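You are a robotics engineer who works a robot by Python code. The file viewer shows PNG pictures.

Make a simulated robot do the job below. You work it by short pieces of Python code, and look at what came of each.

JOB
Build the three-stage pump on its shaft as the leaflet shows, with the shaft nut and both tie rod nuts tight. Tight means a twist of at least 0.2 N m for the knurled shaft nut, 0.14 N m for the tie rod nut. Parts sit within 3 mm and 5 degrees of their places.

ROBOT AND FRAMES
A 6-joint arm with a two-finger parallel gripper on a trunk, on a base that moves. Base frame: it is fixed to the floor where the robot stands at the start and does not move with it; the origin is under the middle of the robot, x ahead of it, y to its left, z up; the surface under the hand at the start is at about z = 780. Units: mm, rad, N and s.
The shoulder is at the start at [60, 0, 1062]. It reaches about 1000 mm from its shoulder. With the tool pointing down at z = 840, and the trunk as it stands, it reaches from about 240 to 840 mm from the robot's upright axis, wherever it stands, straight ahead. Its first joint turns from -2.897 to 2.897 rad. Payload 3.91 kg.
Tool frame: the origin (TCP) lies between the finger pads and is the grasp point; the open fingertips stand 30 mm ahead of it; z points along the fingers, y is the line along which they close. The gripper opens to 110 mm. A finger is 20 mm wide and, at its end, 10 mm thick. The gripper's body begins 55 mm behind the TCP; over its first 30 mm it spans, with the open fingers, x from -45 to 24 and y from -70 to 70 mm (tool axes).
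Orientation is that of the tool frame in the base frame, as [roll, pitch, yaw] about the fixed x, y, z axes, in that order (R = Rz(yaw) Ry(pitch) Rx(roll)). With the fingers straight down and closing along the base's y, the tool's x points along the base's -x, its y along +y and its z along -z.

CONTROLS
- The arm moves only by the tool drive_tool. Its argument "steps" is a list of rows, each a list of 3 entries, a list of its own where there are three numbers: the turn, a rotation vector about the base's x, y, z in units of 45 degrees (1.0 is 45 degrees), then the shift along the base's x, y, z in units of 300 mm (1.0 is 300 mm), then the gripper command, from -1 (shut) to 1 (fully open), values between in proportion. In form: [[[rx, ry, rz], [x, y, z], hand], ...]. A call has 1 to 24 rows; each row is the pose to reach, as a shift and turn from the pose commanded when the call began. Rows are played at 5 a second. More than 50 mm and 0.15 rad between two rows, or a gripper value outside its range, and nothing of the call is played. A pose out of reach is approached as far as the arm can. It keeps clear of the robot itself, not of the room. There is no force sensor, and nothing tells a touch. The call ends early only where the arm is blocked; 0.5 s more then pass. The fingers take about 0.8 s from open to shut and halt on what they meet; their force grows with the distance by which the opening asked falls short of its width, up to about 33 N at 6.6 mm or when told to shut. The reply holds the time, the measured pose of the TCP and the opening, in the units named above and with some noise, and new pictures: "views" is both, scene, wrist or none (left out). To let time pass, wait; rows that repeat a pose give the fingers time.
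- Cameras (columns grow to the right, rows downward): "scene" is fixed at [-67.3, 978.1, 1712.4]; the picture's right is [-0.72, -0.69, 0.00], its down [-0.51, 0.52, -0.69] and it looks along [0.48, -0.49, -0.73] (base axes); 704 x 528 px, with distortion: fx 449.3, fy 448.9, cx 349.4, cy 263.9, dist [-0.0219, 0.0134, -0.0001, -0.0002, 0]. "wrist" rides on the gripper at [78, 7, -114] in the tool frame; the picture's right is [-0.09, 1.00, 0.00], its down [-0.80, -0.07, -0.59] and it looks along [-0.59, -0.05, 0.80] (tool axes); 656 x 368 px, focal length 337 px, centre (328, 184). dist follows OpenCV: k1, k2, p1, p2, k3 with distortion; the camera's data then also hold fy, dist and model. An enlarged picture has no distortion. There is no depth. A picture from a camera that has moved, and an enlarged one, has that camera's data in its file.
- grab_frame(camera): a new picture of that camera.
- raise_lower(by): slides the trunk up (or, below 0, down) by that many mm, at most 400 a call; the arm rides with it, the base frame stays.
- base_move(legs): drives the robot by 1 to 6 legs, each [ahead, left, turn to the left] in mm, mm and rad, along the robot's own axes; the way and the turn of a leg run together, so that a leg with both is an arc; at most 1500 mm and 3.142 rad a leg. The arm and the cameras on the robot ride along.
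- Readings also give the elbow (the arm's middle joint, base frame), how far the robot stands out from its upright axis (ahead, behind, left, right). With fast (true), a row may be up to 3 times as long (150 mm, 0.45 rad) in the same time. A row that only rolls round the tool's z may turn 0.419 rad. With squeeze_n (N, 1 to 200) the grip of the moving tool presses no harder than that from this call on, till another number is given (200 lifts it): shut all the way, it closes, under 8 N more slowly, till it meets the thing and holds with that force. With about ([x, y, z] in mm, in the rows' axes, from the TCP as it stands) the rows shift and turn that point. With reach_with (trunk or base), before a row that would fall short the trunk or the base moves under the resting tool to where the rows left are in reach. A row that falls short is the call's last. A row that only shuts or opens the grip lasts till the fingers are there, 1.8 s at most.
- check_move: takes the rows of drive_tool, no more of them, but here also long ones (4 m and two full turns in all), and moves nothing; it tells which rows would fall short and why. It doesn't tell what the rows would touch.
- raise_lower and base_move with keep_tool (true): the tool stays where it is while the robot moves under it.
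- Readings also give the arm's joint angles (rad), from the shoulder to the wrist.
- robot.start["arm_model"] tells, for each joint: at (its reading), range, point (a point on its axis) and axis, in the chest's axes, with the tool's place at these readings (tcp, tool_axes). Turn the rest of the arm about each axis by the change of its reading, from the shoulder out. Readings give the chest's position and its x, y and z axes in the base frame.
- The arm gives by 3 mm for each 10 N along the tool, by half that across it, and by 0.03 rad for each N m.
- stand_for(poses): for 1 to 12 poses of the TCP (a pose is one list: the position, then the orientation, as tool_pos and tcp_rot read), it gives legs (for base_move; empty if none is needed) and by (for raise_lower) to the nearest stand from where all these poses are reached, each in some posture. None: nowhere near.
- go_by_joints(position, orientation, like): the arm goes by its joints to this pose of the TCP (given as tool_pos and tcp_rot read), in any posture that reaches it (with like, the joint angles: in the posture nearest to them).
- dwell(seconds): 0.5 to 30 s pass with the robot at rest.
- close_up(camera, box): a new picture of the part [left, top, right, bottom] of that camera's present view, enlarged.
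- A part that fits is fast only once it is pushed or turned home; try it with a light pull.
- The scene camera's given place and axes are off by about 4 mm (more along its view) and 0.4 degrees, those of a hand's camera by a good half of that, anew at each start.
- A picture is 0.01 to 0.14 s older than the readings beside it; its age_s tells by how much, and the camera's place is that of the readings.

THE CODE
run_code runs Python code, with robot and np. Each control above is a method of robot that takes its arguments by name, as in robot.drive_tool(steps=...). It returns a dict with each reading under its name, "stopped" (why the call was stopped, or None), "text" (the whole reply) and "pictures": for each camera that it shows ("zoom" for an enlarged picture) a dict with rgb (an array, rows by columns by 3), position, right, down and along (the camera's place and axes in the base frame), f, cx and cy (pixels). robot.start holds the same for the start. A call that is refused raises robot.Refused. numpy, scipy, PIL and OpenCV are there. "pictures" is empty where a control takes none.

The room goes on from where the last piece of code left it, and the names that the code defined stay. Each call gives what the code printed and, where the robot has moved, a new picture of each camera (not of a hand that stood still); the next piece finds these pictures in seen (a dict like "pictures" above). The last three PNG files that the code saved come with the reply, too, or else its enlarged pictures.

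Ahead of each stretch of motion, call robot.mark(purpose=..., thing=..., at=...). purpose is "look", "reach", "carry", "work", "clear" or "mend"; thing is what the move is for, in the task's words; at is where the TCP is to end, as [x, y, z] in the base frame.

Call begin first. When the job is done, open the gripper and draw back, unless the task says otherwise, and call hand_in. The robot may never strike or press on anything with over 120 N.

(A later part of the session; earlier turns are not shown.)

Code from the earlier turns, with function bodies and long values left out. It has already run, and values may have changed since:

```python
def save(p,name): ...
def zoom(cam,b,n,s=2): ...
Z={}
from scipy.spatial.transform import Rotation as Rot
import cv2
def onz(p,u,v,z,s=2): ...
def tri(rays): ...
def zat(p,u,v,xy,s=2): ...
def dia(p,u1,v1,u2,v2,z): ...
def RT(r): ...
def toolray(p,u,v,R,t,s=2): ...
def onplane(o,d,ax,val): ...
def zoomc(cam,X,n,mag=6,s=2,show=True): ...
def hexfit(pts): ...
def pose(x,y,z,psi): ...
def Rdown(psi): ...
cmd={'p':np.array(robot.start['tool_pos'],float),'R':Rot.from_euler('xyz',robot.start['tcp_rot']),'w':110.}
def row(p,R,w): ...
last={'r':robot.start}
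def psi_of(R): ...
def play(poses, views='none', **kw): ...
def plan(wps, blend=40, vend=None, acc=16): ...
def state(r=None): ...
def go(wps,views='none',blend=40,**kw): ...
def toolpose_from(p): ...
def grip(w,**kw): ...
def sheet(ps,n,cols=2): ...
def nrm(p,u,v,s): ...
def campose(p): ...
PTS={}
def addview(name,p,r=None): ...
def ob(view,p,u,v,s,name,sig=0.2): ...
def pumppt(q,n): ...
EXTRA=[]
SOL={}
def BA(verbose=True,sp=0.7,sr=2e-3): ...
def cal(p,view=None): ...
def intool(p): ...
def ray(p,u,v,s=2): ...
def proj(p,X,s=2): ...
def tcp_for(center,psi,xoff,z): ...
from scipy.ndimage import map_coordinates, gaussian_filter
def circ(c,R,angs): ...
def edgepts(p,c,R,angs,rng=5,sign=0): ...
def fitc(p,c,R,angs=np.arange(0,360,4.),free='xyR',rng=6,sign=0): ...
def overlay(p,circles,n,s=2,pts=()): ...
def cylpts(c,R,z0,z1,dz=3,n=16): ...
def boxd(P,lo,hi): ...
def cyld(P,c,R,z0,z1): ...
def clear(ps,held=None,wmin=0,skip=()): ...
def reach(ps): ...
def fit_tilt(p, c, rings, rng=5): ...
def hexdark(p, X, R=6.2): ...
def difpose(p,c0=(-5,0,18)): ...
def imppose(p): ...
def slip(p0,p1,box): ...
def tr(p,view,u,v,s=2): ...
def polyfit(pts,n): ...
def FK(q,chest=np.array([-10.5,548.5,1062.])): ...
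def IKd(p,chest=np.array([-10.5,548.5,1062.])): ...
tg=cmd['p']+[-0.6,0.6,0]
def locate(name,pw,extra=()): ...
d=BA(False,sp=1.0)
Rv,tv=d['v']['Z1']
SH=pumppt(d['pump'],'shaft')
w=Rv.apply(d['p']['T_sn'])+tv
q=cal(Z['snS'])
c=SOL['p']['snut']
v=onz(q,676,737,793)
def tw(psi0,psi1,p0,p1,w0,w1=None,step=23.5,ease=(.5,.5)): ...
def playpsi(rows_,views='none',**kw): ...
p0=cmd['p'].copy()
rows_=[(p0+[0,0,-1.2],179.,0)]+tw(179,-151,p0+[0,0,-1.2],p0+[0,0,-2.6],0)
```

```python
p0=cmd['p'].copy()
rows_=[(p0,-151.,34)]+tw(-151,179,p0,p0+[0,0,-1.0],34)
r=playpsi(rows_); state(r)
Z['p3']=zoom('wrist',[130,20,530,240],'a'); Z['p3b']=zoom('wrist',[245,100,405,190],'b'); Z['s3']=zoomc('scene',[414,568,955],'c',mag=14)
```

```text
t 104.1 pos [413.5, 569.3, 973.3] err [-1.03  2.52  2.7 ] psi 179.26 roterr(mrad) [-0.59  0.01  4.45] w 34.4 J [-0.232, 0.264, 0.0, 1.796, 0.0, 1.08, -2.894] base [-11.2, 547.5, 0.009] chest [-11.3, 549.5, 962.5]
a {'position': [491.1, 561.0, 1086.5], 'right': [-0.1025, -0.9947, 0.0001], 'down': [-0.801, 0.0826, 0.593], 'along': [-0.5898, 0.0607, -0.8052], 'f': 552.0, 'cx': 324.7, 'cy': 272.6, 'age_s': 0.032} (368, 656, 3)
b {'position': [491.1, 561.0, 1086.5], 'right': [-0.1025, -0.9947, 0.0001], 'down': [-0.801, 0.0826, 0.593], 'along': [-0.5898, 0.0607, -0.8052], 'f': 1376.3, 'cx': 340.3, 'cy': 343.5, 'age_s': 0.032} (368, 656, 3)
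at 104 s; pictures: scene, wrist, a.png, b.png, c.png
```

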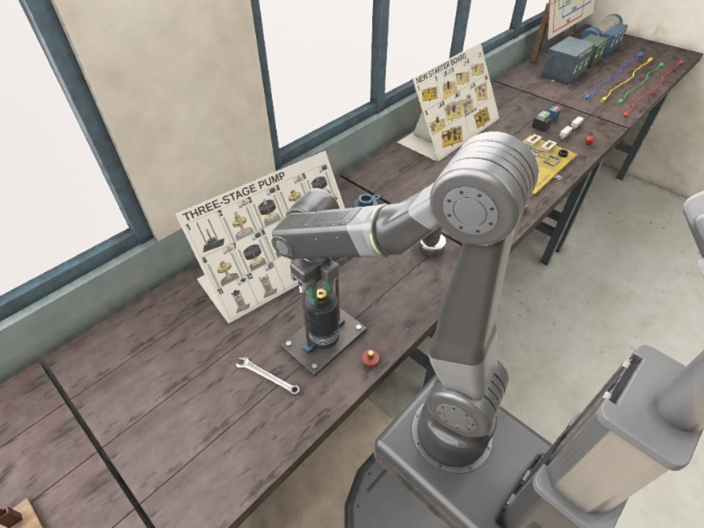

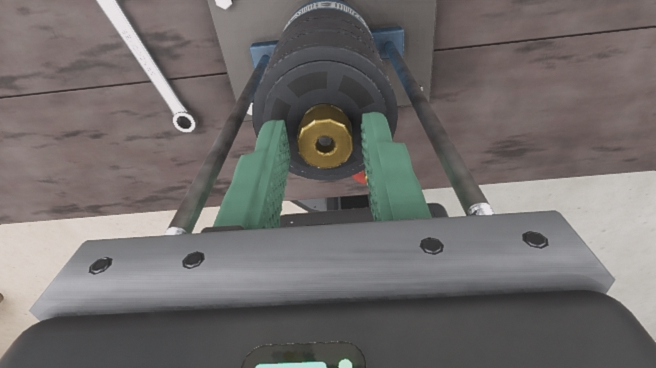

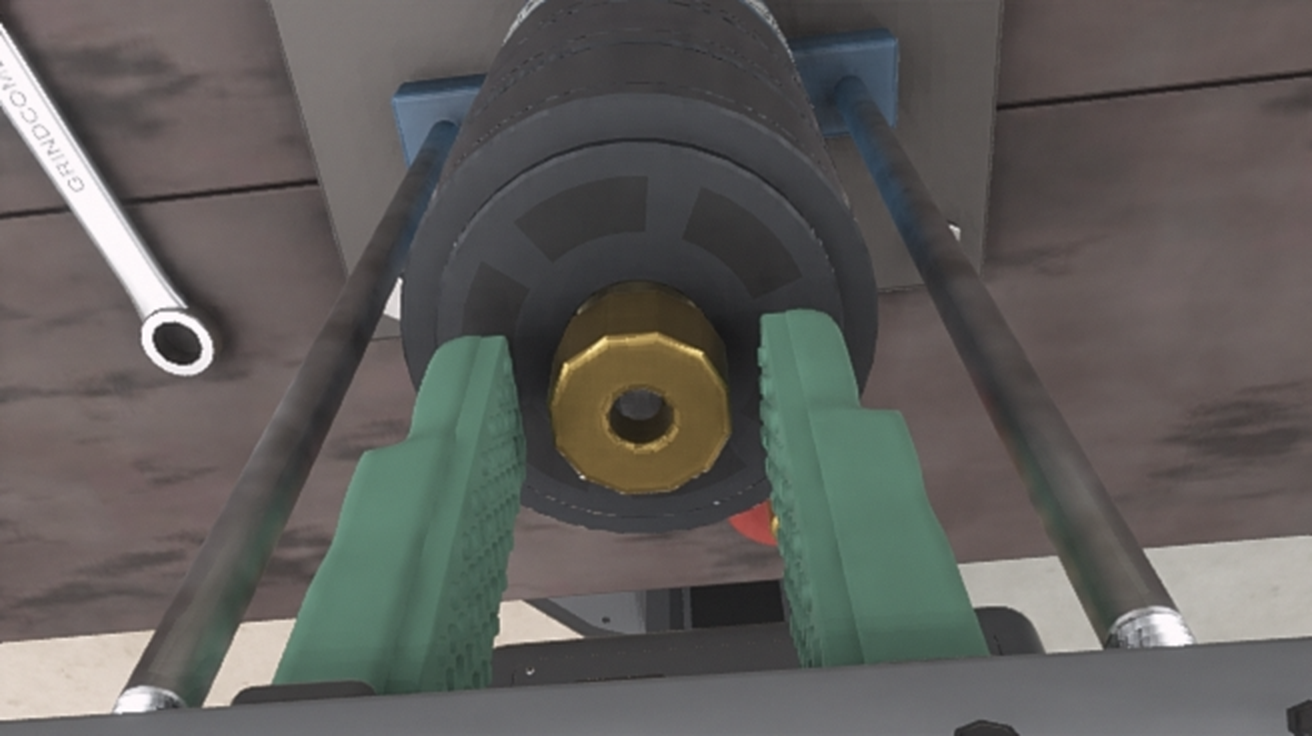

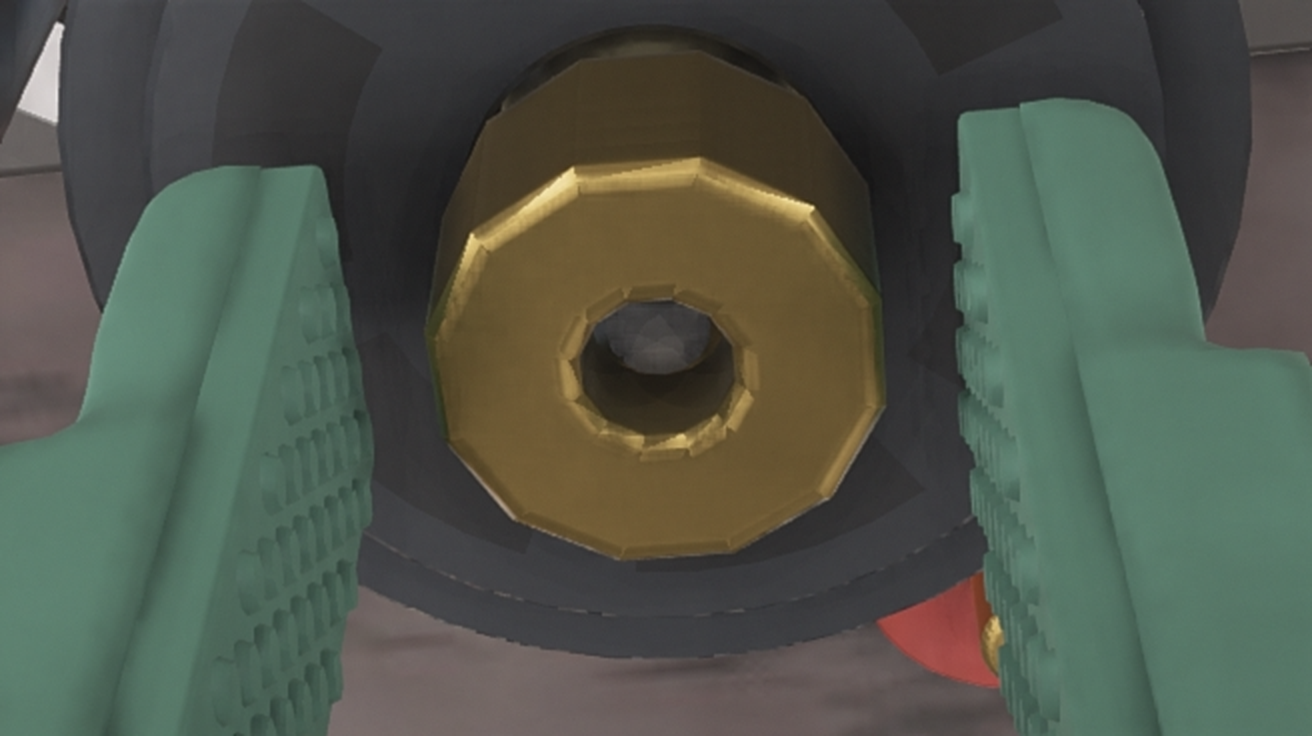

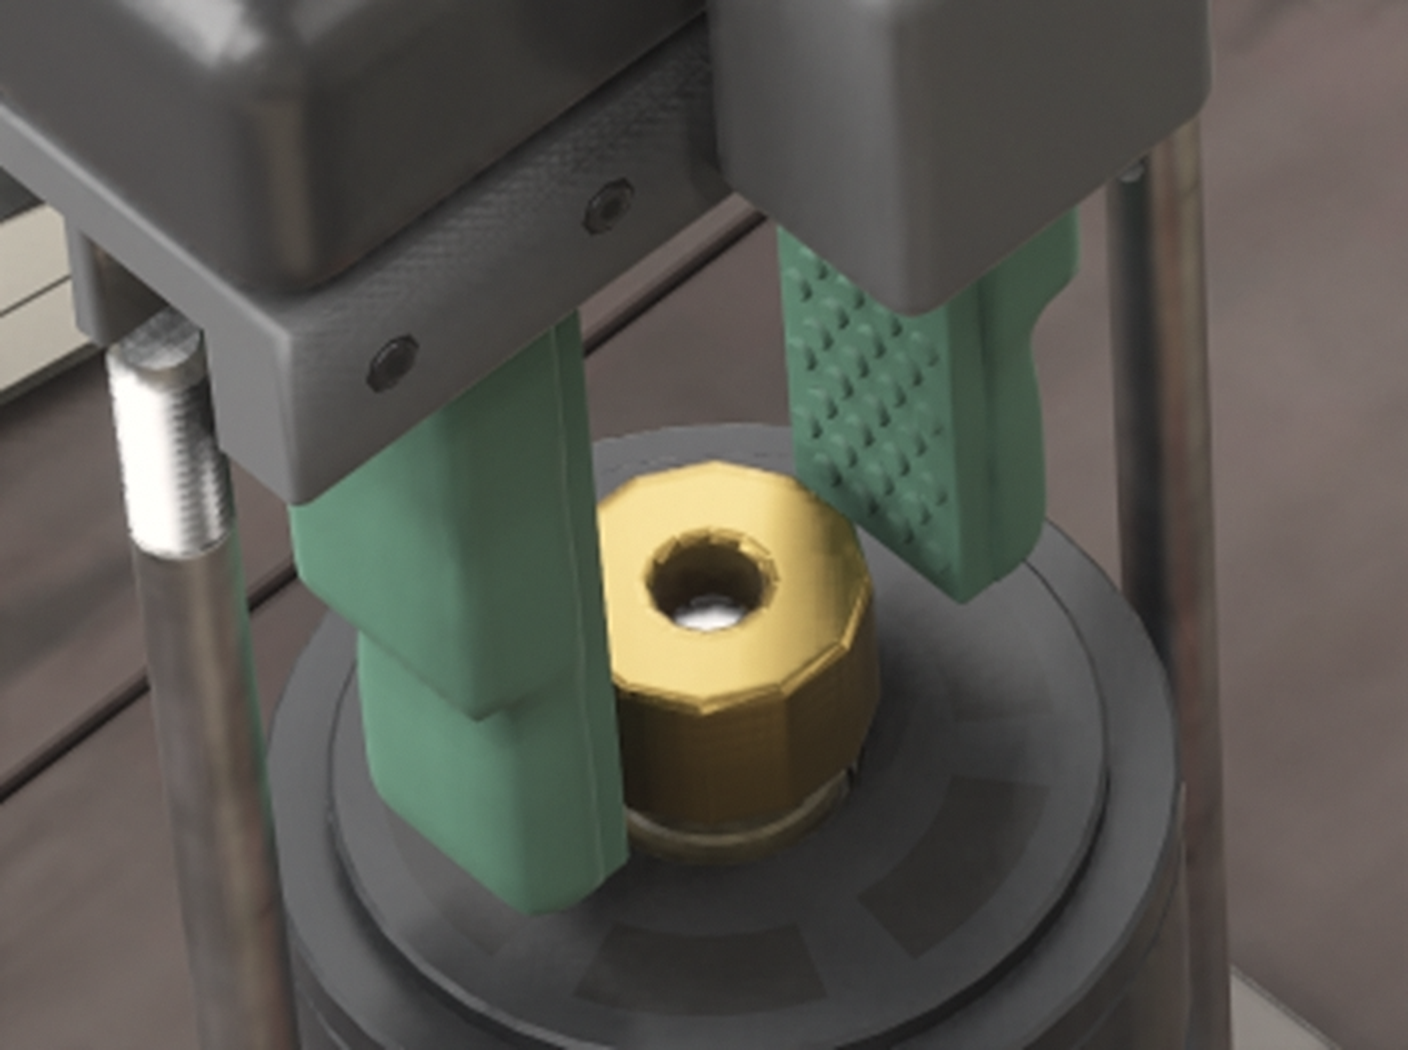

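```python
print('nut top',zat(cal(Z['s3']),710,579,SH[:2]))
locate('Z3',Z['p3']); PTS['sn3']=np.array([414.4,567.4,953]); ob('Z3',Z['p3b'],659,371,2,'sn3',.1); ob(None,Z['s3'],710,579,2,'sn3',.12)
EXTRA.append(lambda d:(d['p']['sn3'][:2]-d['pump'][:2])/.3)
d=BA(False,sp=1.0); Rv,tv=d['v']['Z3']; print(d['p']['sn3'],tv,'OFF',tv-cmd['p'],Rv.inv().apply(d['p']['sn3']-tv),(Rv*cmd['R'].inv()).as_rotvec()*1000)
```

```text
nut top [414.25 567.29 952.53]
 d3 fit (array([414.52, 569.71, 931.89,  26.9 ]), 0.05, 123)
[414.39 567.44 952.32] [413.64 567.89 972.42] OFF [-0.89  1.1   1.82] [ 0.73  0.44 20.1 ] [ 0.14 -1.22  1.76]
at 104 s; pictures: none, as the robot has not moved
```

```python
pc=cmd['p']+[0.5,-0.3,0]     # TCP about 972.4
rows_=[(pc+[0,0,2],179.,29),(pc+[0,0,2],179.,0)]+tw(179,150,pc+[0,0,2],pc+[0,0,-0.4],0,ease=(.5,1))+tw(150,-151,pc+[0,0,-0.4],pc+[0,0,-1.2],0,ease=(1,.5))
r=playpsi(rows_); state(r)
Z['p4b']=zoom('wrist',[245,100,405,190],'a')
p0=cmd['p'].copy()
rows_=[(p0,-151.,34)]+tw(-151,179,p0,pc+[0,0,1.0],34)
r=playpsi(rows_); state(r)
Z['p5b']=zoom('wrist',[245,100,405,190],'b'); Z['s5']=zoomc('scene',[414,568,955],'c',mag=14)
```

```text
t 108.5 pos [413.9, 569.1, 973.5] err [-1.13  2.62  4.1 ] psi -151.47 roterr(mrad) [ 3.15  1.73 -8.15] w 24.3 J [-0.23, 0.265, 0.0, 1.792, 0.002, 1.084, 2.871] base [-11.2, 547.5, 0.009] chest [-11.6, 549.4, 962.5]
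a {'position': [485.7, 599.2, 1087.3], 'right': [0.402, -0.9156, -0.0012], 'down': [-0.7361, -0.324, 0.5942], 'along': [-0.5445, -0.238, -0.8043], 'f': 1376.3, 'cx': 340.3, 'cy': 343.5, 'age_s': 0.03} (368, 656, 3)
t 112.5 pos [413.5, 569.0, 973.7] err [-1.53  2.52  2.1 ] psi 179.08 roterr(mrad) [-4.53  4.08  1.46] w 34.3 J [-0.234, 0.264, 0.0, 1.794, -0.003, 1.084, -2.89] base [-11.2, 547.5, 0.009] chest [-11.4, 549.4, 962.5]
b {'position': [491.3, 560.6, 1087.2], 'right': [-0.103, -0.9947, 0.0046], 'down': [-0.7992, 0.0855, 0.5949], 'along': [-0.5922, 0.0576, -0.8038], 'f': 1376.3, 'cx': 340.3, 'cy': 343.5, 'age_s': 0.026} (368, 656, 3)
at 113 s; pictures: scene, wrist, a.png, b.png, c.png
```

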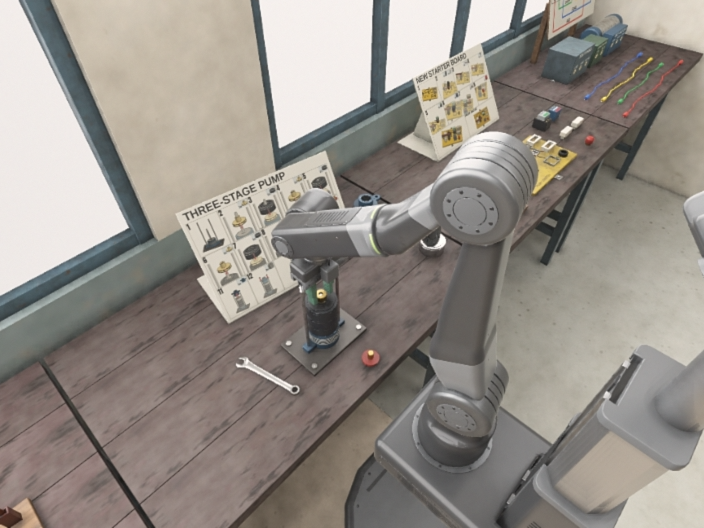

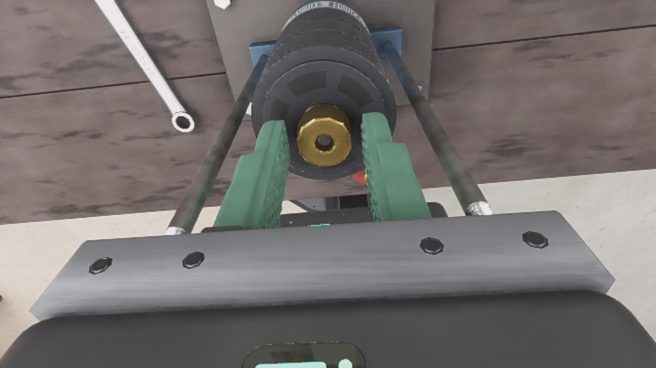

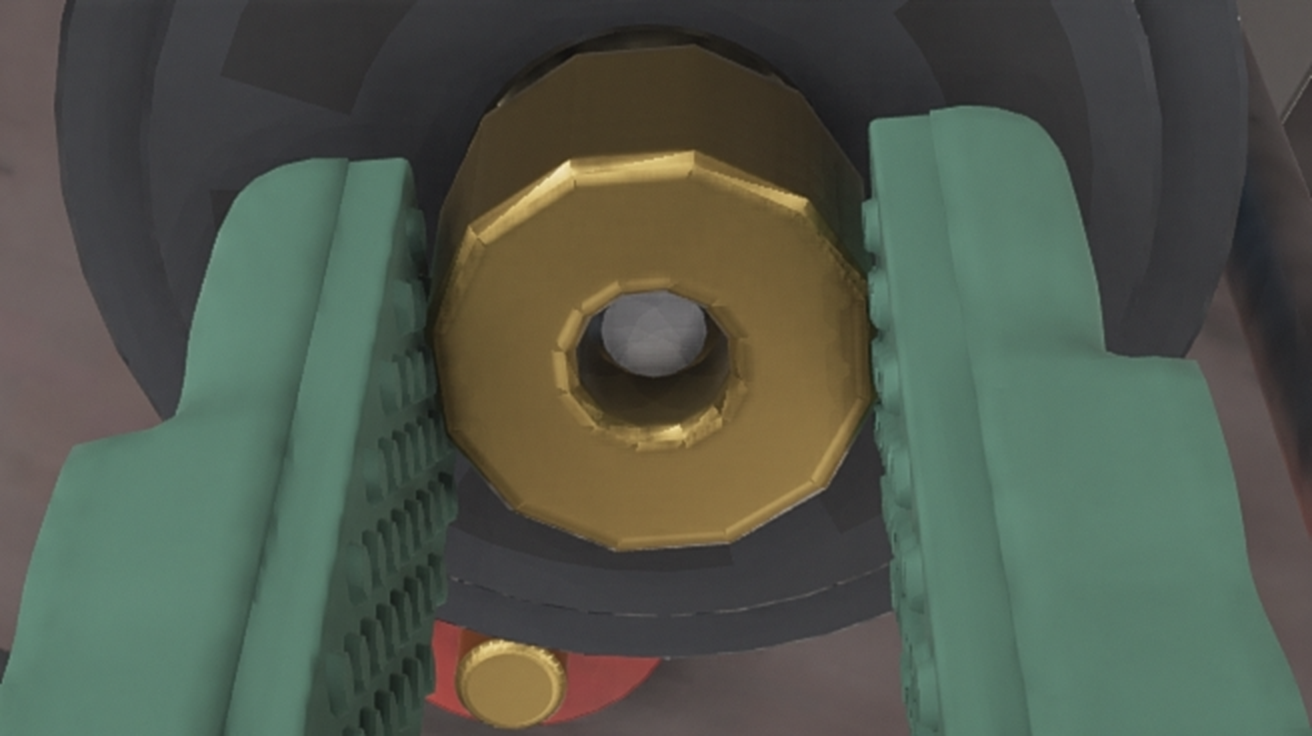

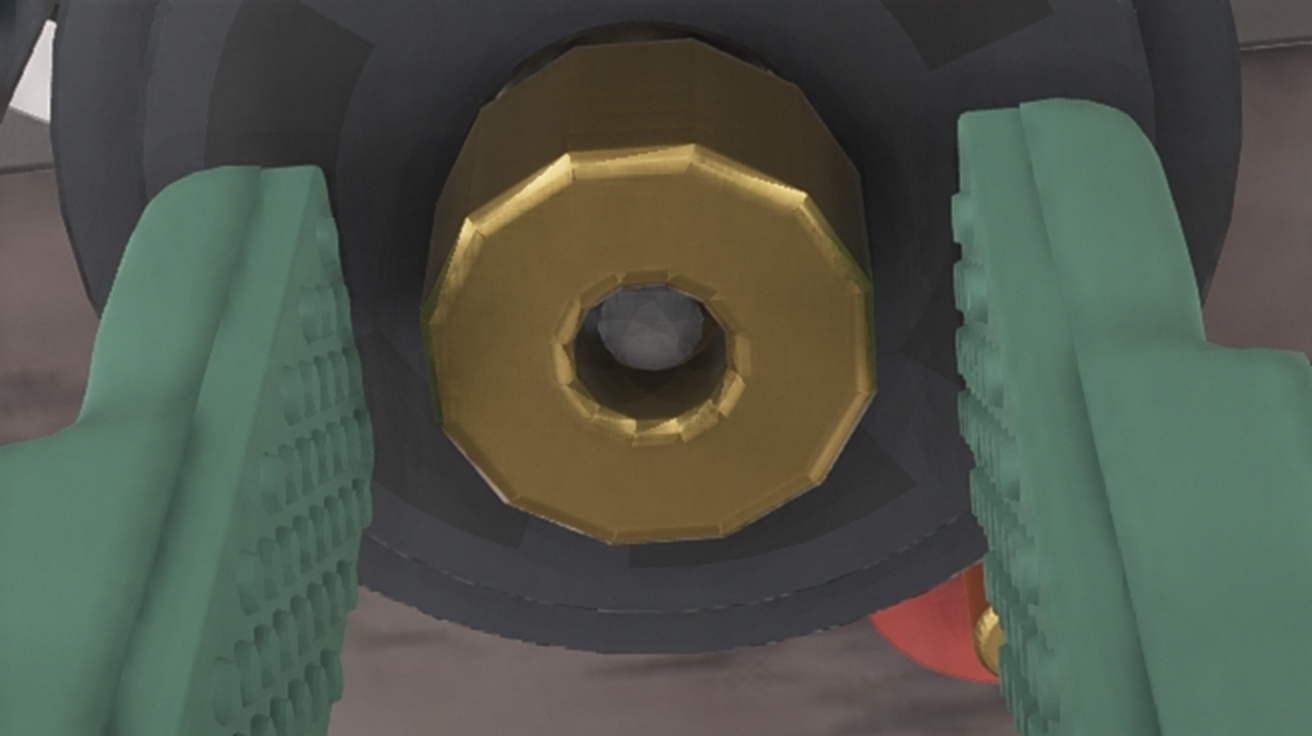

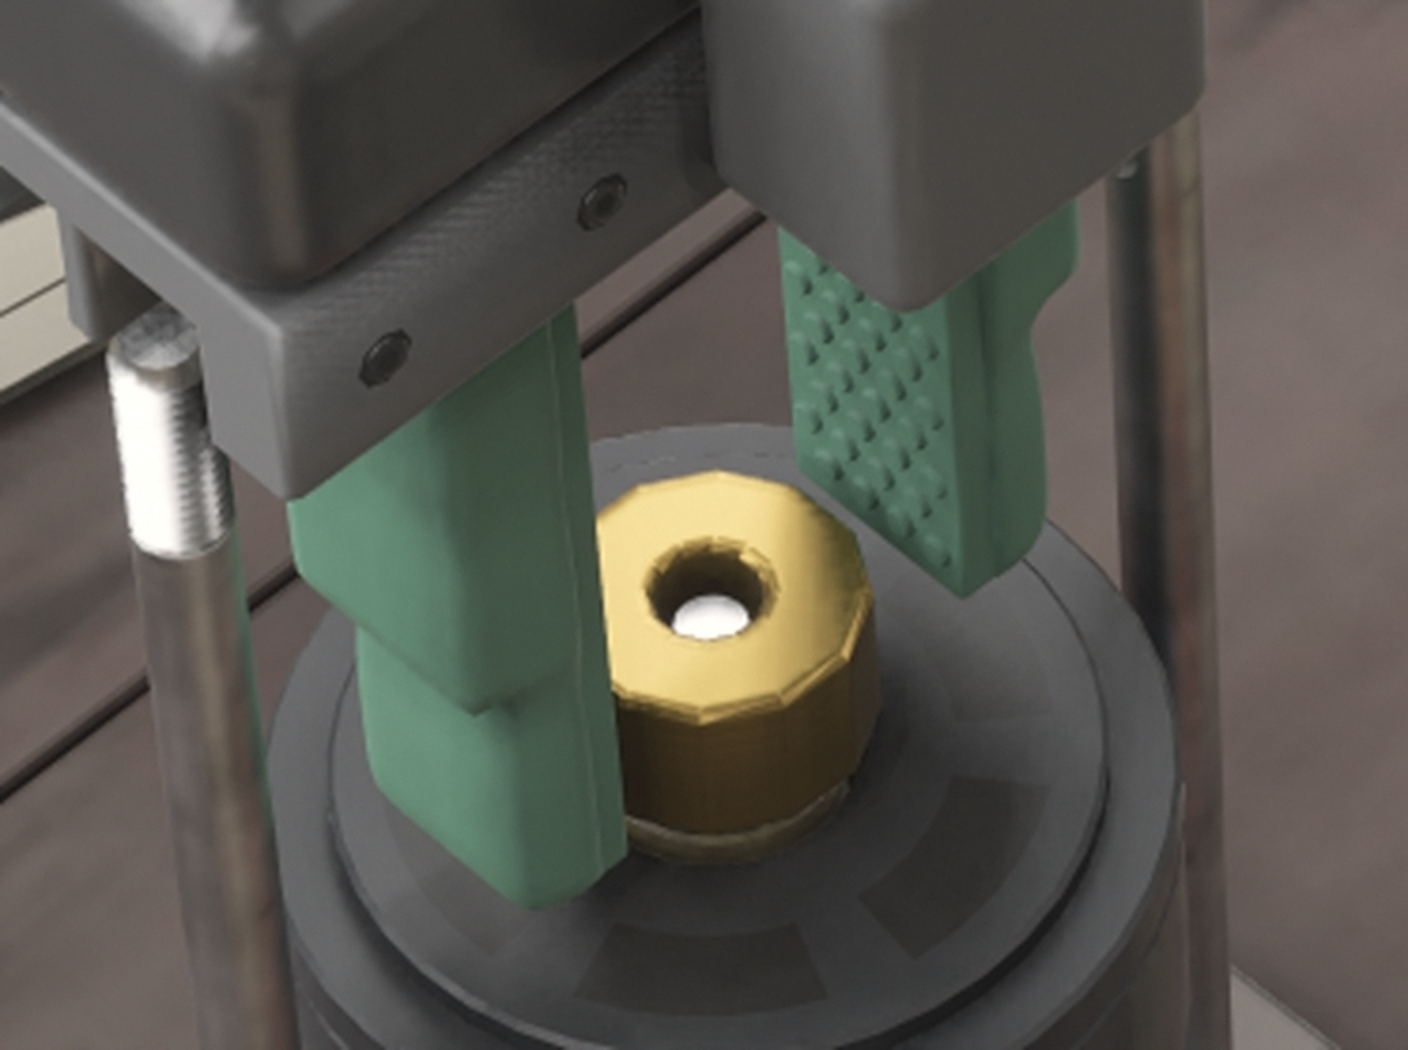

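```python
def track(pa,pb,box,rng=20):
    a=cv2.cvtColor(pa['rgb'],cv2.COLOR_RGB2GRAY).astype(np.float32); b=cv2.cvtColor(pb['rgb'],cv2.COLOR_RGB2GRAY).astype(np.float32)
    x0,y0,x1,y1=[v//2 for v in box]; m=cv2.matchTemplate(b[y0-rng:y1+rng,x0-rng:x1+rng],a[y0:y1,x0:x1],cv2.TM_CCOEFF_NORMED); j=np.unravel_index(m.argmax(),m.shape)
    def sub(v): return 0.5*(v[0]-v[2])/(v[0]-2*v[1]+v[2])
    return np.array([2*(j[1]-rng+sub(m[j[0],j[1]-1:j[1]+2])),2*(j[0]-rng+sub(m[j[0]-1:j[0]+2,j[1]]))]),round(float(m.max()),2)
def lag(r): return float((Rot.from_euler('xyz',r['tcp_rot'])*cmd['R'].inv()).as_rotvec()[2]*1000)
pc=pc+[0.2,-0.2,0]
for k in range(2):
    rows_=[(pc,179.,29),(pc,179.,0)]+tw(179,-151,pc,pc+[0,0,-1.1],0)
    r=playpsi(rows_); state(r); lg=lag(r)
    if lg>6 or r['stopped']: print('lag',lg); break
    p0=cmd['p'].copy()
    r=playpsi([(p0,-151.,34)]+tw(-151,179,p0,pc,34)); state(r)
    S=zoomc('scene',[414,568,955],'c',mag=14); dv,qq=track(Z['s5'],S,(640,520,790,590)); print('shift px',dv,qq,'top',zat(cal(S),711+dv[0],589+dv[1],SH[:2])[2])
Z['p6b']=zoom('wrist',[245,100,405,190],'b')
```

```text
t 117.1 pos [414.6, 568.7, 971.9] err [-0.63  2.42  2.4 ] psi -150.89 roterr(mrad) [-4.5  -1.36  1.86] w 24.1 J [-0.234, 0.267, 0.0, 1.796, -0.003, 1.079, 2.873] base [-11.2, 547.5, 0.009] chest [-11.7, 549.4, 962.6]
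t 121.4 pos [415.0, 568.0, 973.3] err [-0.23  1.72  2.7 ] psi 179.03 roterr(mrad) [-1.56  2.03  0.45] w 34.1 J [-0.232, 0.267, 0.0, 1.792, 0.0, 1.082, -2.89] base [-11.2, 547.5, 0.009] chest [-11.4, 549.5, 962.5]
shift px [0.77 6.74] 0.98 top 950.3104320647908
t 125.9 pos [415.3, 568.9, 970.9] err [0.07 2.62 1.4 ] psi -151.18 roterr(mrad) [ 1.97 -2.34 -3.14] w 24.4 J [-0.23, 0.269, 0.0, 1.798, 0.002, 1.072, 2.869] base [-11.2, 547.5, 0.009] chest [-11.5, 549.8, 962.5]
t 130.3 pos [414.7, 566.5, 971.6] err [-0.53  0.22  1.  ] psi 178.97 roterr(mrad) [-1.49  6.03 -0.54] w 34.4 J [-0.23, 0.271, 0.0, 1.791, -0.002, 1.084, -2.892] base [-11.2, 547.5, 0.009] chest [-11.4, 549.5, 962.5]
shift px [0.61 8.81] 0.87 top 950.058193789918
b {'position': [494.5, 559.3, 1085.6], 'right': [-0.1037, -0.9946, 0.0032], 'down': [-0.7976, 0.085, 0.5971], 'along': [-0.5942, 0.0594, -0.8022], 'f': 1376.3, 'cx': 340.3, 'cy': 343.5, 'age_s': 0.052} (368, 656, 3)
at 130 s; pictures: scene, wrist, c.png, b.png
```

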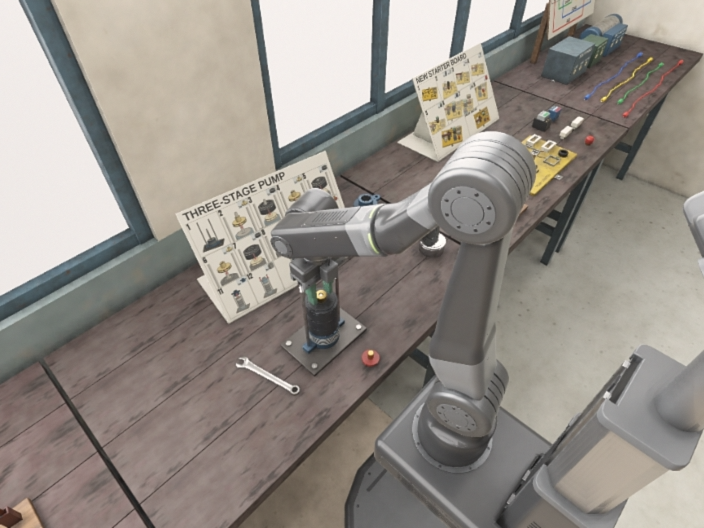

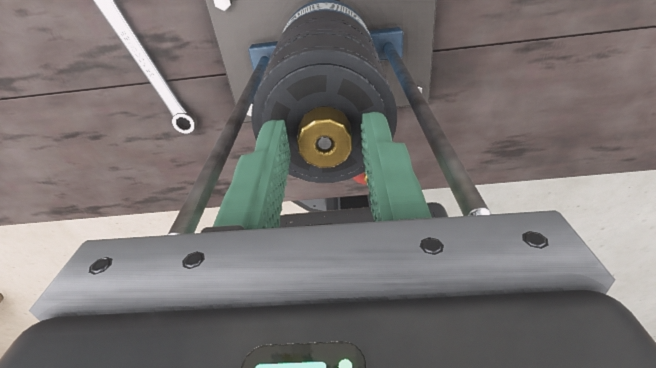

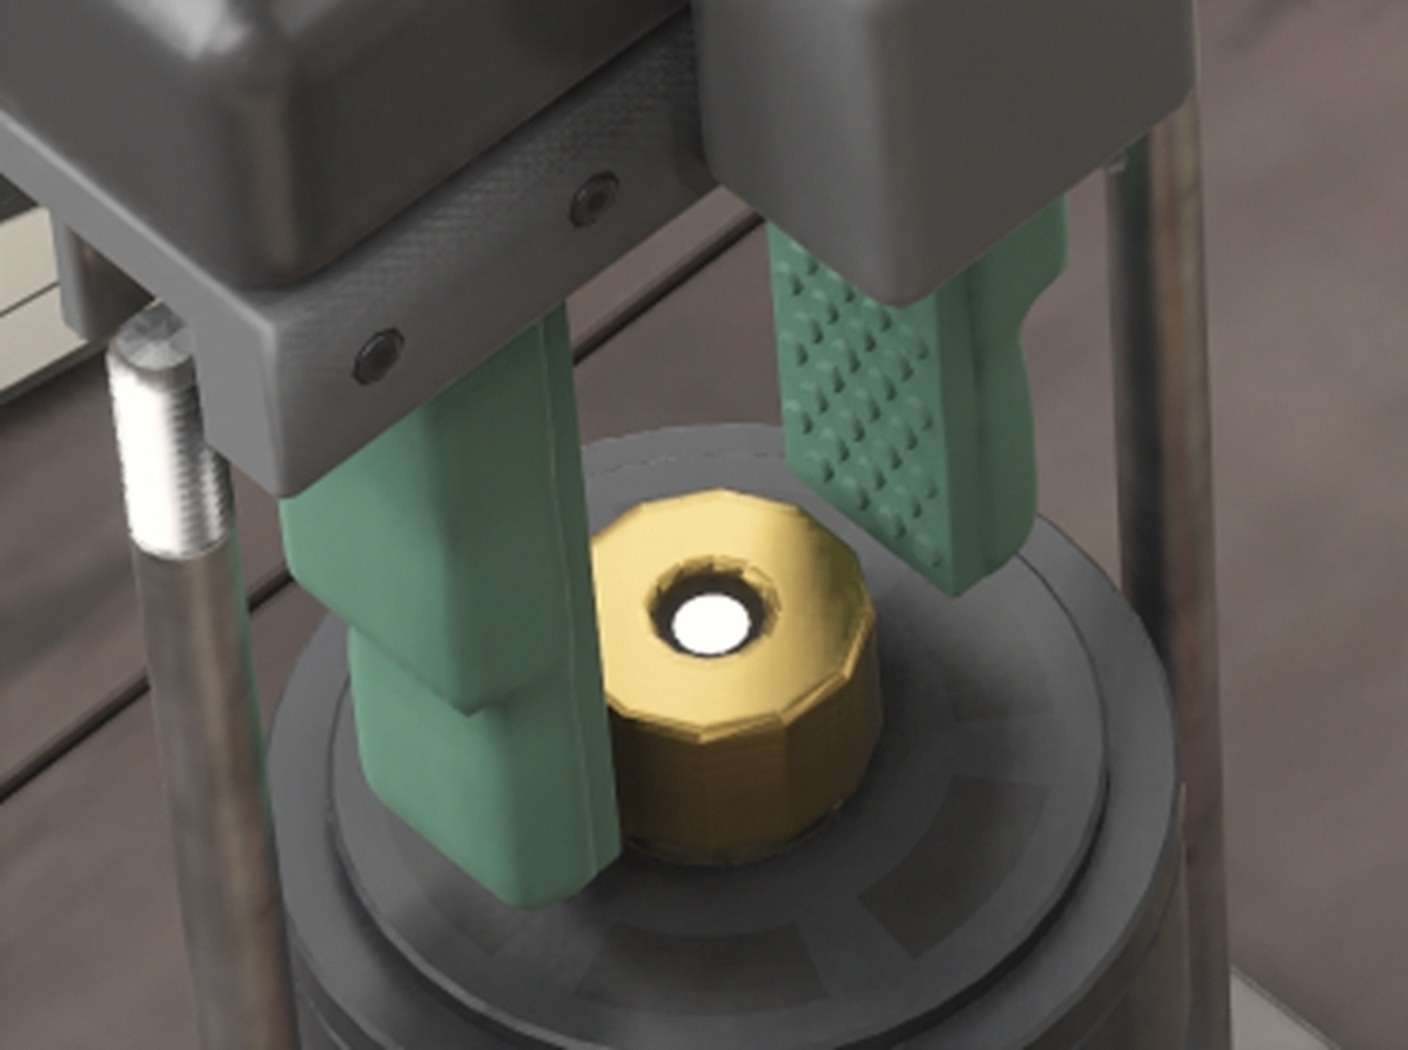

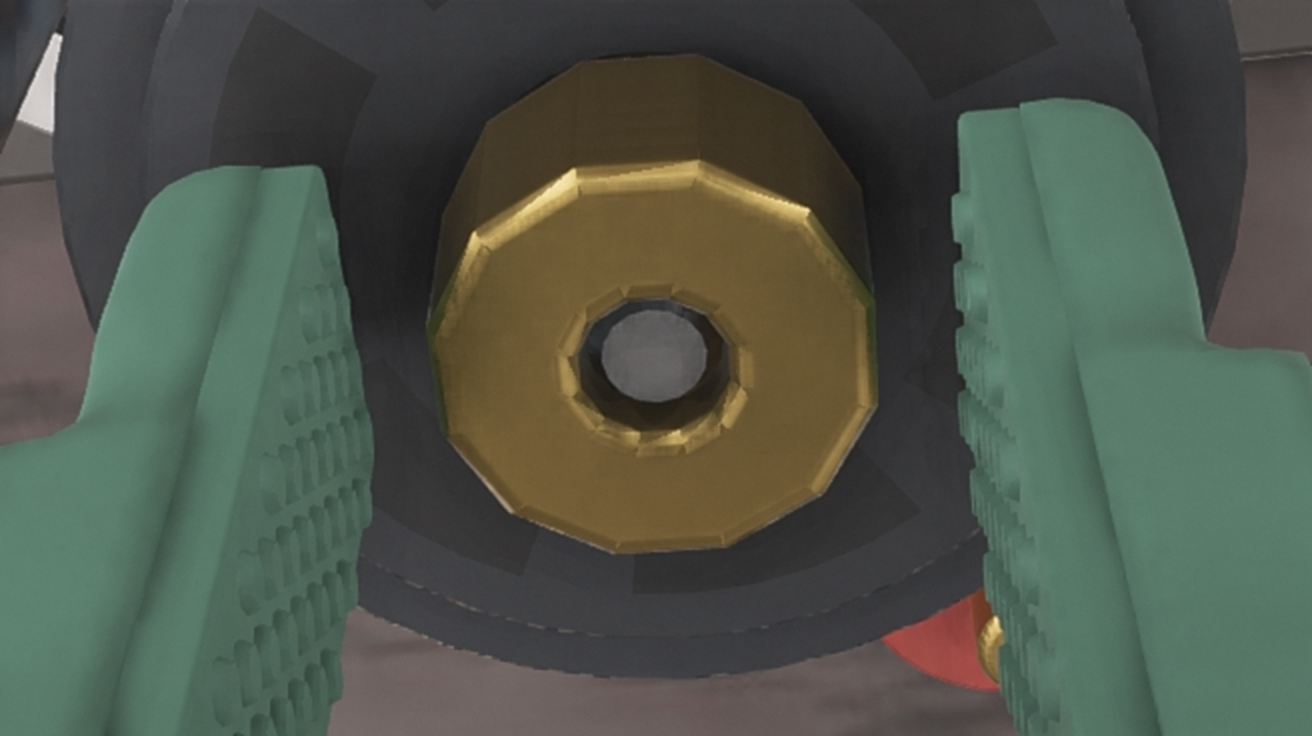

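```python
pc=pc+[-0.3,0,0]
rows_=[(pc,179.,29),(pc,179.,0)]+tw(179,-31,pc,pc+[0,0,-0.7],0)
r=playpsi(rows_); state(r); P7=[zoom('wrist',[245,100,405,190],'a')]
for a in (-91,-151):
    if lag(r)>8 or r['stopped']: break
    p0=cmd['p'].copy(); r=playpsi(tw(cmd['psi'],a,p0,p0+[0,0,-.2],0,step=16)); state(r); P7.append(zoom('wrist',[245,100,405,190],'b'))
```

```text
t 133.8 pos [413.9, 567.3, 971.6] err [-1.03  1.02  1.7 ] psi -31.03 roterr(mrad) [-0.33  2.53 -0.54] w 24.2 J [-0.23, 0.269, 0.0, 1.796, 0.002, 1.08, 0.775] base [-11.2, 547.5, 0.009] chest [-11.7, 549.7, 962.5]
a {'position': [350.6, 613.1, 1084.8], 'right': [0.5897, 0.8076, -0.001], 'down': [0.651, -0.4746, 0.5923], 'along': [0.4779, -0.35, -0.8056], 'f': 1376.3, 'cx': 340.3, 'cy': 343.5, 'age_s': 0.046} (368, 656, 3)
t 135.1 pos [414.4, 567.6, 971.4] err [-0.53  1.32  1.7 ] psi -91.31 roterr(mrad) [ 1.05  2.57 -5.34] w 24.2 J [-0.232, 0.269, 0.0, 1.796, 0.0, 1.077, 1.827] base [-11.2, 547.5, 0.009] chest [-11.5, 549.7, 962.5]
b {'position': [422.5, 645.6, 1084.8], 'right': [0.994, -0.1098, -0.0007], 'down': [-0.0879, -0.7996, 0.5941], 'along': [-0.0658, -0.5904, -0.8044], 'f': 1376.3, 'cx': 340.3, 'cy': 343.5, 'age_s': 0.051} (368, 656, 3)
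t 136.4 pos [414.3, 567.0, 970.6] err [-0.63  0.72  1.1 ] psi -151.07 roterr(mrad) [ 3.63  0.87 -1.14] w 24.2 J [-0.23, 0.269, 0.0, 1.796, 0.003, 1.077, 2.868] base [-11.2, 547.5, 0.009] chest [-11.3, 549.6, 962.5]
b {'position': [485.3, 600.0, 1085.2], 'right': [0.4042, -0.9146, -0.0025], 'down': [-0.7349, -0.3265, 0.5944], 'along': [-0.5445, -0.2385, -0.8041], 'f': 1376.3, 'cx': 340.3, 'cy': 343.5, 'age_s': 0.055} (368, 656, 3)
at 136 s; pictures: scene, wrist, a.png, b.png
```

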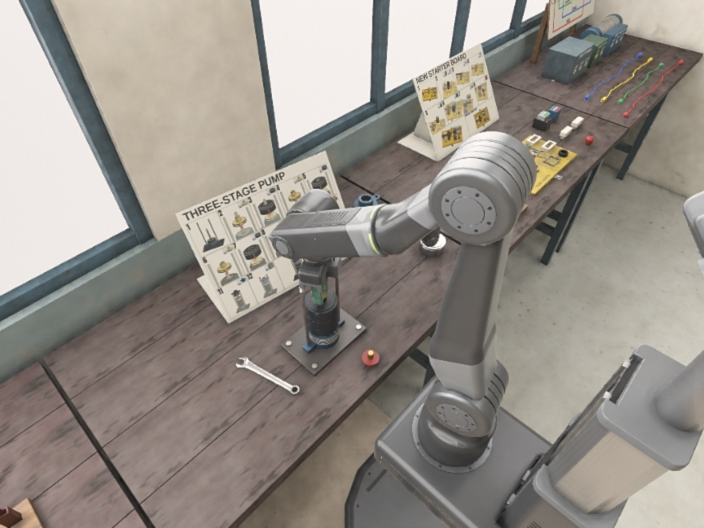

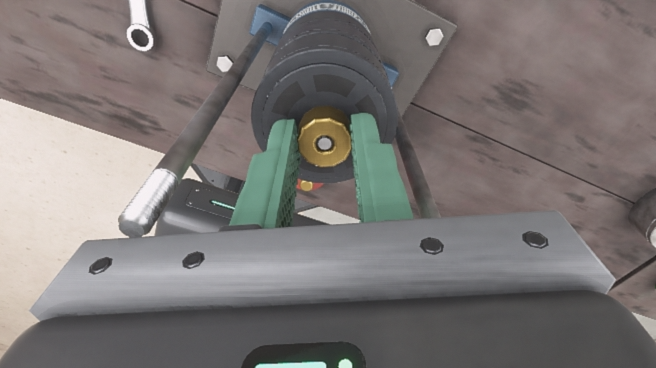

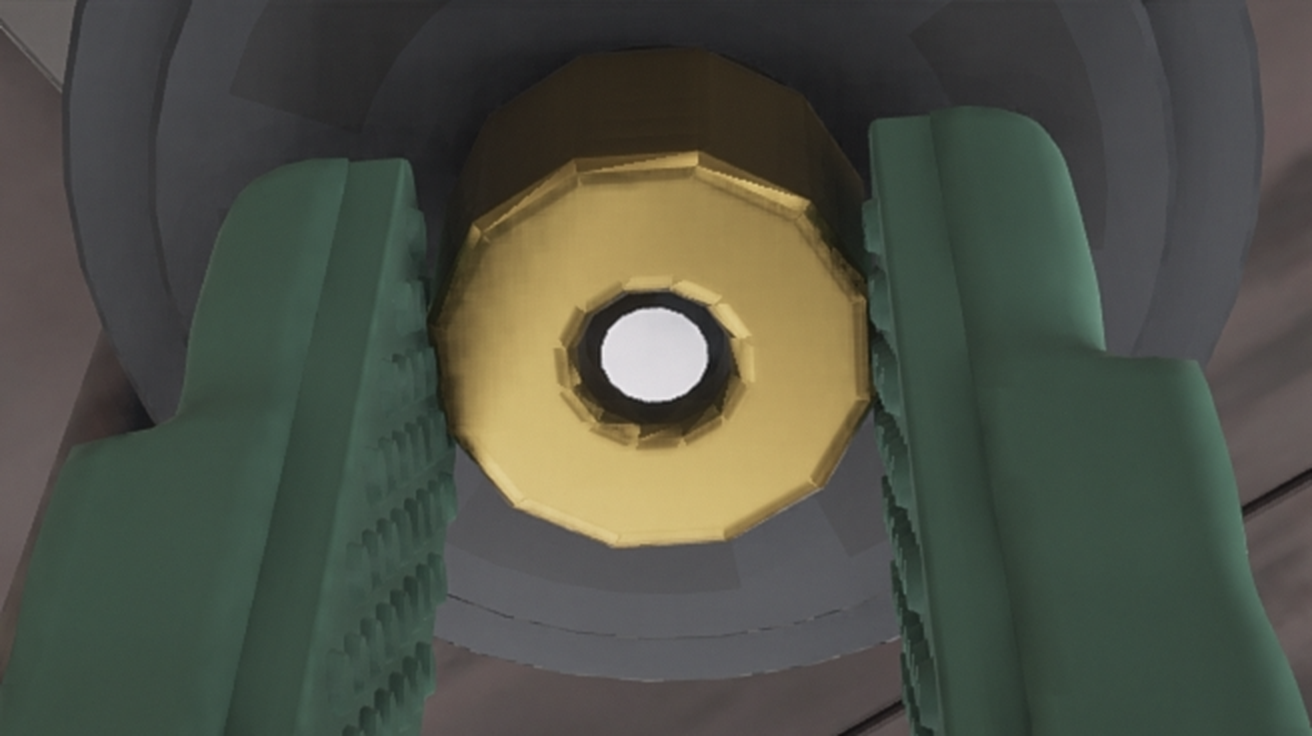

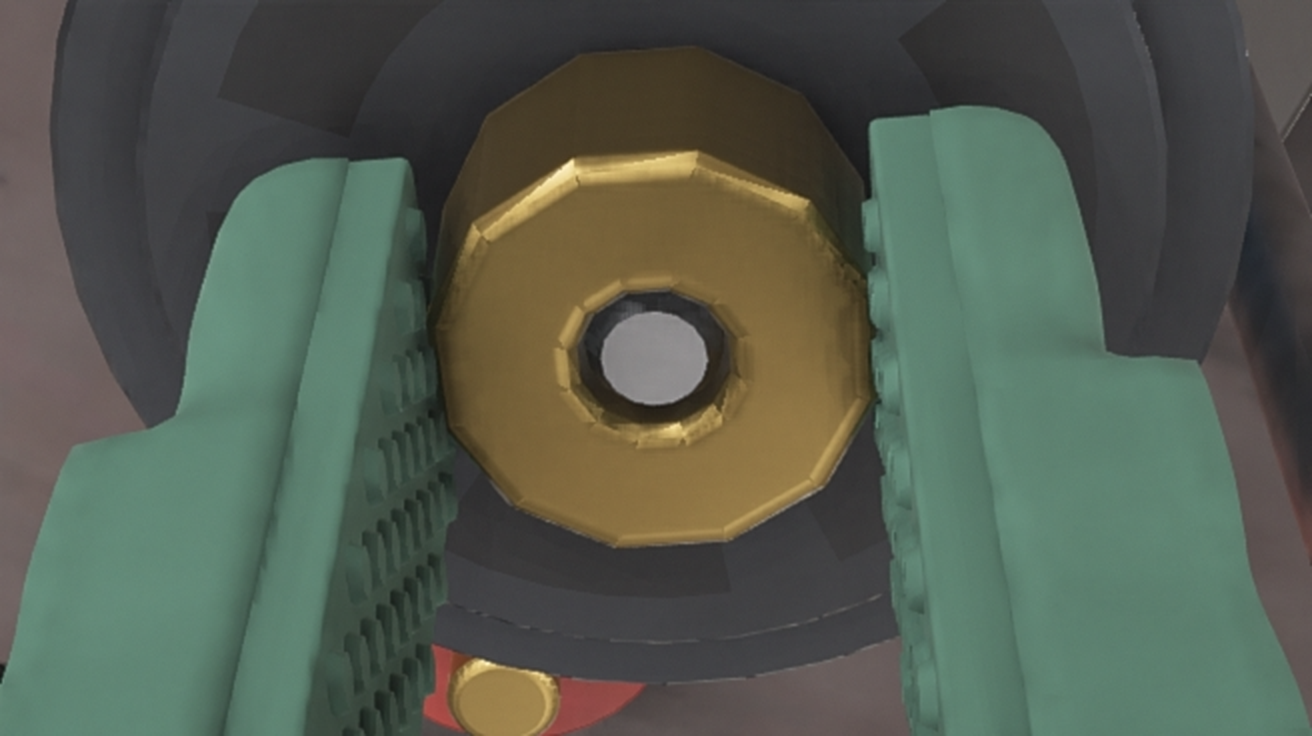

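```python
p0=cmd['p'].copy(); pc=pc+[0,0,-0.7]
r=playpsi([(p0,-151.,34)]+tw(-151,179,p0,pc,34))
r=playpsi([(pc,179.,29),(pc,179.,0)]+tw(179,139,pc,pc+[0,0,-.1],0,step=16)); state(r)
P8=[zoom('wrist',[245,100,405,190],'a')]
def nutang(p,z=23.5):
    # angle of the 12-gon's top edge in the tool frame, by correlation of the rim
    q=intool(p); g=gaussian_filter(cv2.cvtColor(p['rgb'],cv2.COLOR_RGB2GRAY).astype(float),.7)
    x=fitc(q,[0.3,0,z],2.9,sign=-1,rng=8)[0]; c=q['position']+(x[:3]-q['position'])*1.0
    A=np.r_[120:240:1.]; e=edgepts(q,c,12.7,A,rng=7,sign=-1); X=np.array([onz(q,u,v,c[2],1) for u,v in e])-c
    a=np.arctan2(X[:,1],X[:,0]); rr=np.hypot(X[:,0],X[:,1]); M=np.stack([np.ones_like(a),np.cos(a),np.sin(a),np.cos(12*a),np.sin(12*a)],1); k=np.linalg.lstsq(M,rr,rcond=None)[0]
    return round(np.degrees(np.arctan2(k[4],k[3]))/12%30,1)
print([nutang(p) for p in P7+P8])
for a in (99,59,19,-21,-61):
    if lag(r)>7 or r['stopped'] or abs(nutang(P8[-1])-nutang(P7[-1]))>3: break
    p0=cmd['p'].copy(); r=playpsi(tw(cmd['psi'],a,p0,p0+[0,0,-.1],0,step=16)); state(r); P8.append(zoom('wrist',[245,100,405,190],'b')); print(nutang(P8[-1]))
```

```text
t 142.9 pos [412.9, 568.8, 970.5] err [-2.03  2.52  0.7 ] psi 138.98 roterr(mrad) [-2.05  3.11 -0.41] w 24.5 J [-0.23, 0.271, 0.0, 1.796, -0.002, 1.079, -2.192] base [-11.2, 547.5, 0.009] chest [-11.2, 549.7, 962.4]
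a {'position': [467.5, 511.0, 1084.3], 'right': [-0.7202, -0.6937, 0.002], 'down': [-0.5566, 0.5795, 0.5952], 'along': [-0.4141, 0.4276, -0.8035], 'f': 1376.3, 'cx': 340.3, 'cy': 343.5, 'age_s': 0.043} (368, 656, 3)
[np.float64(18.3), np.float64(15.1), np.float64(15.6), np.float64(20.7)]
at 143 s; pictures: scene, wrist, a.png
```

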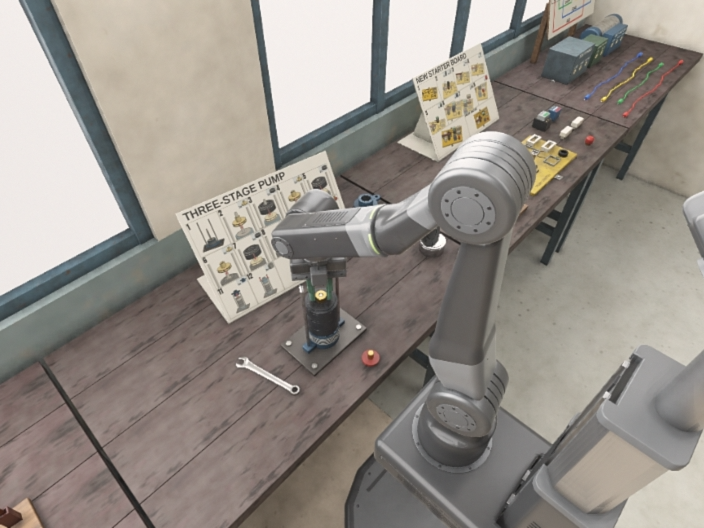

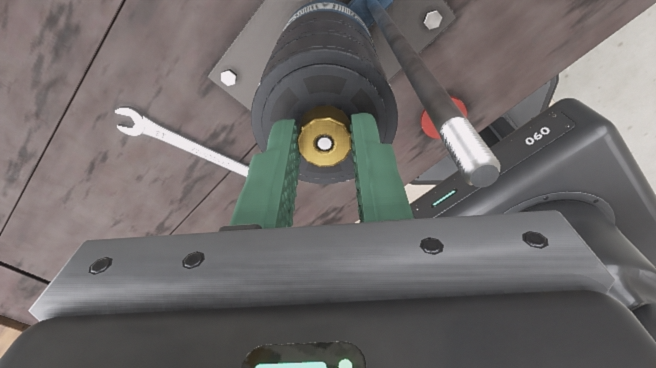

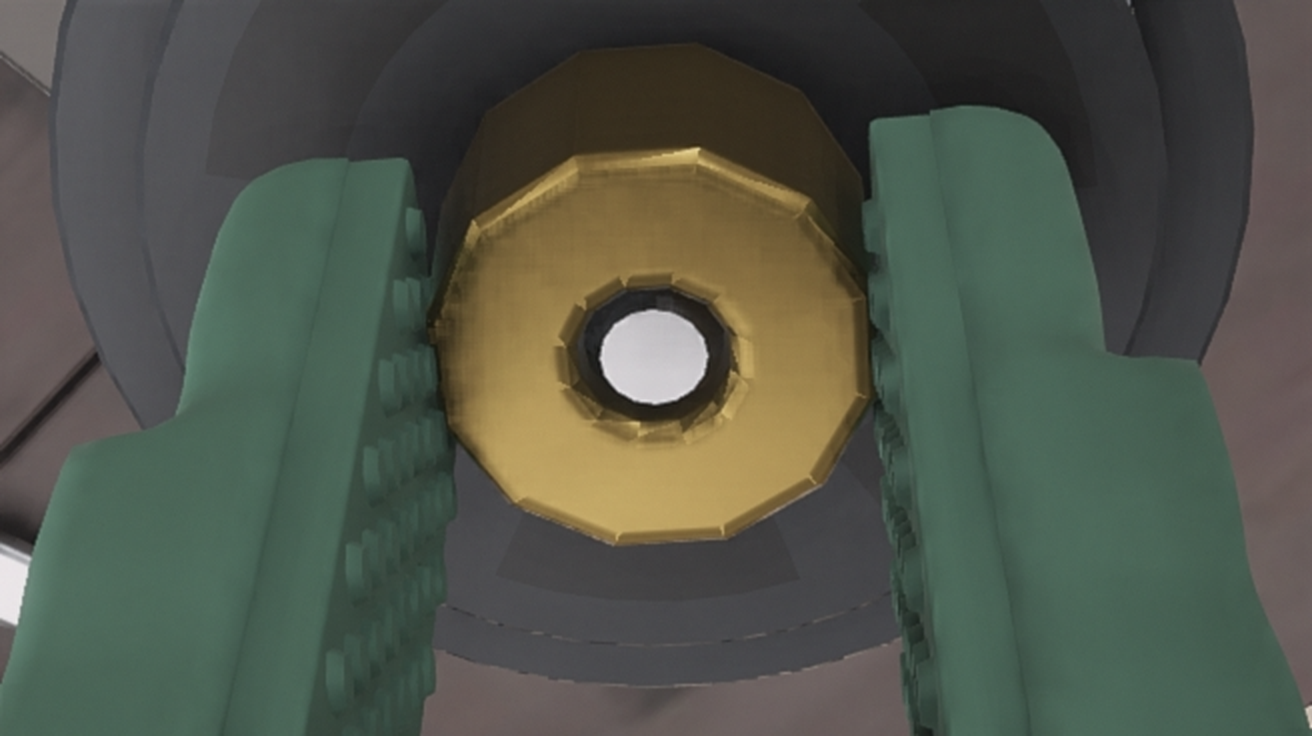

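```python
for a in (99,59,19):
    if lag(r)>7 or r['stopped'] or r['grip_width']>24.9: break
    p0=cmd['p'].copy(); r=playpsi(tw(cmd['psi'],a,p0,p0+[0,0,-.1],0,step=16)); state(r); P8.append(robot.close_up(camera='wrist',box=[245,100,405,190])['pictures']['zoom'])
sheet(P8[-4:],'a')
```

```text
t 144.0 pos [412.8, 568.6, 970.4] err [-2.13  2.32  0.7 ] psi 98.98 roterr(mrad) [ 0.95  6.82 -0.28] w 24.5 J [-0.23, 0.272, 0.0, 1.794, 0.002, 1.08, -1.499] base [-11.3, 547.4, 0.009] chest [-11.5, 549.3, 962.5]
t 145.1 pos [412.5, 568.7, 970.3] err [-2.43  2.42  0.7 ] psi 59.34 roterr(mrad) [1.84 3.08 5.85] w 24.5 J [-0.229, 0.271, 0.0, 1.796, 0.005, 1.079, -0.806] base [-11.2, 547.5, 0.009] chest [-11.5, 549.4, 962.5]
t 146.2 pos [412.8, 569.0, 970.2] err [-2.13  2.72  0.7 ] psi 19.51 roterr(mrad) [2.07 4.96 8.97] w 24.5 J [-0.23, 0.272, 0.0, 1.794, 0.002, 1.079, -0.11] base [-11.2, 547.5, 0.009] chest [-11.5, 549.4, 962.5]
at 146 s; pictures: scene, wrist, a.png
```

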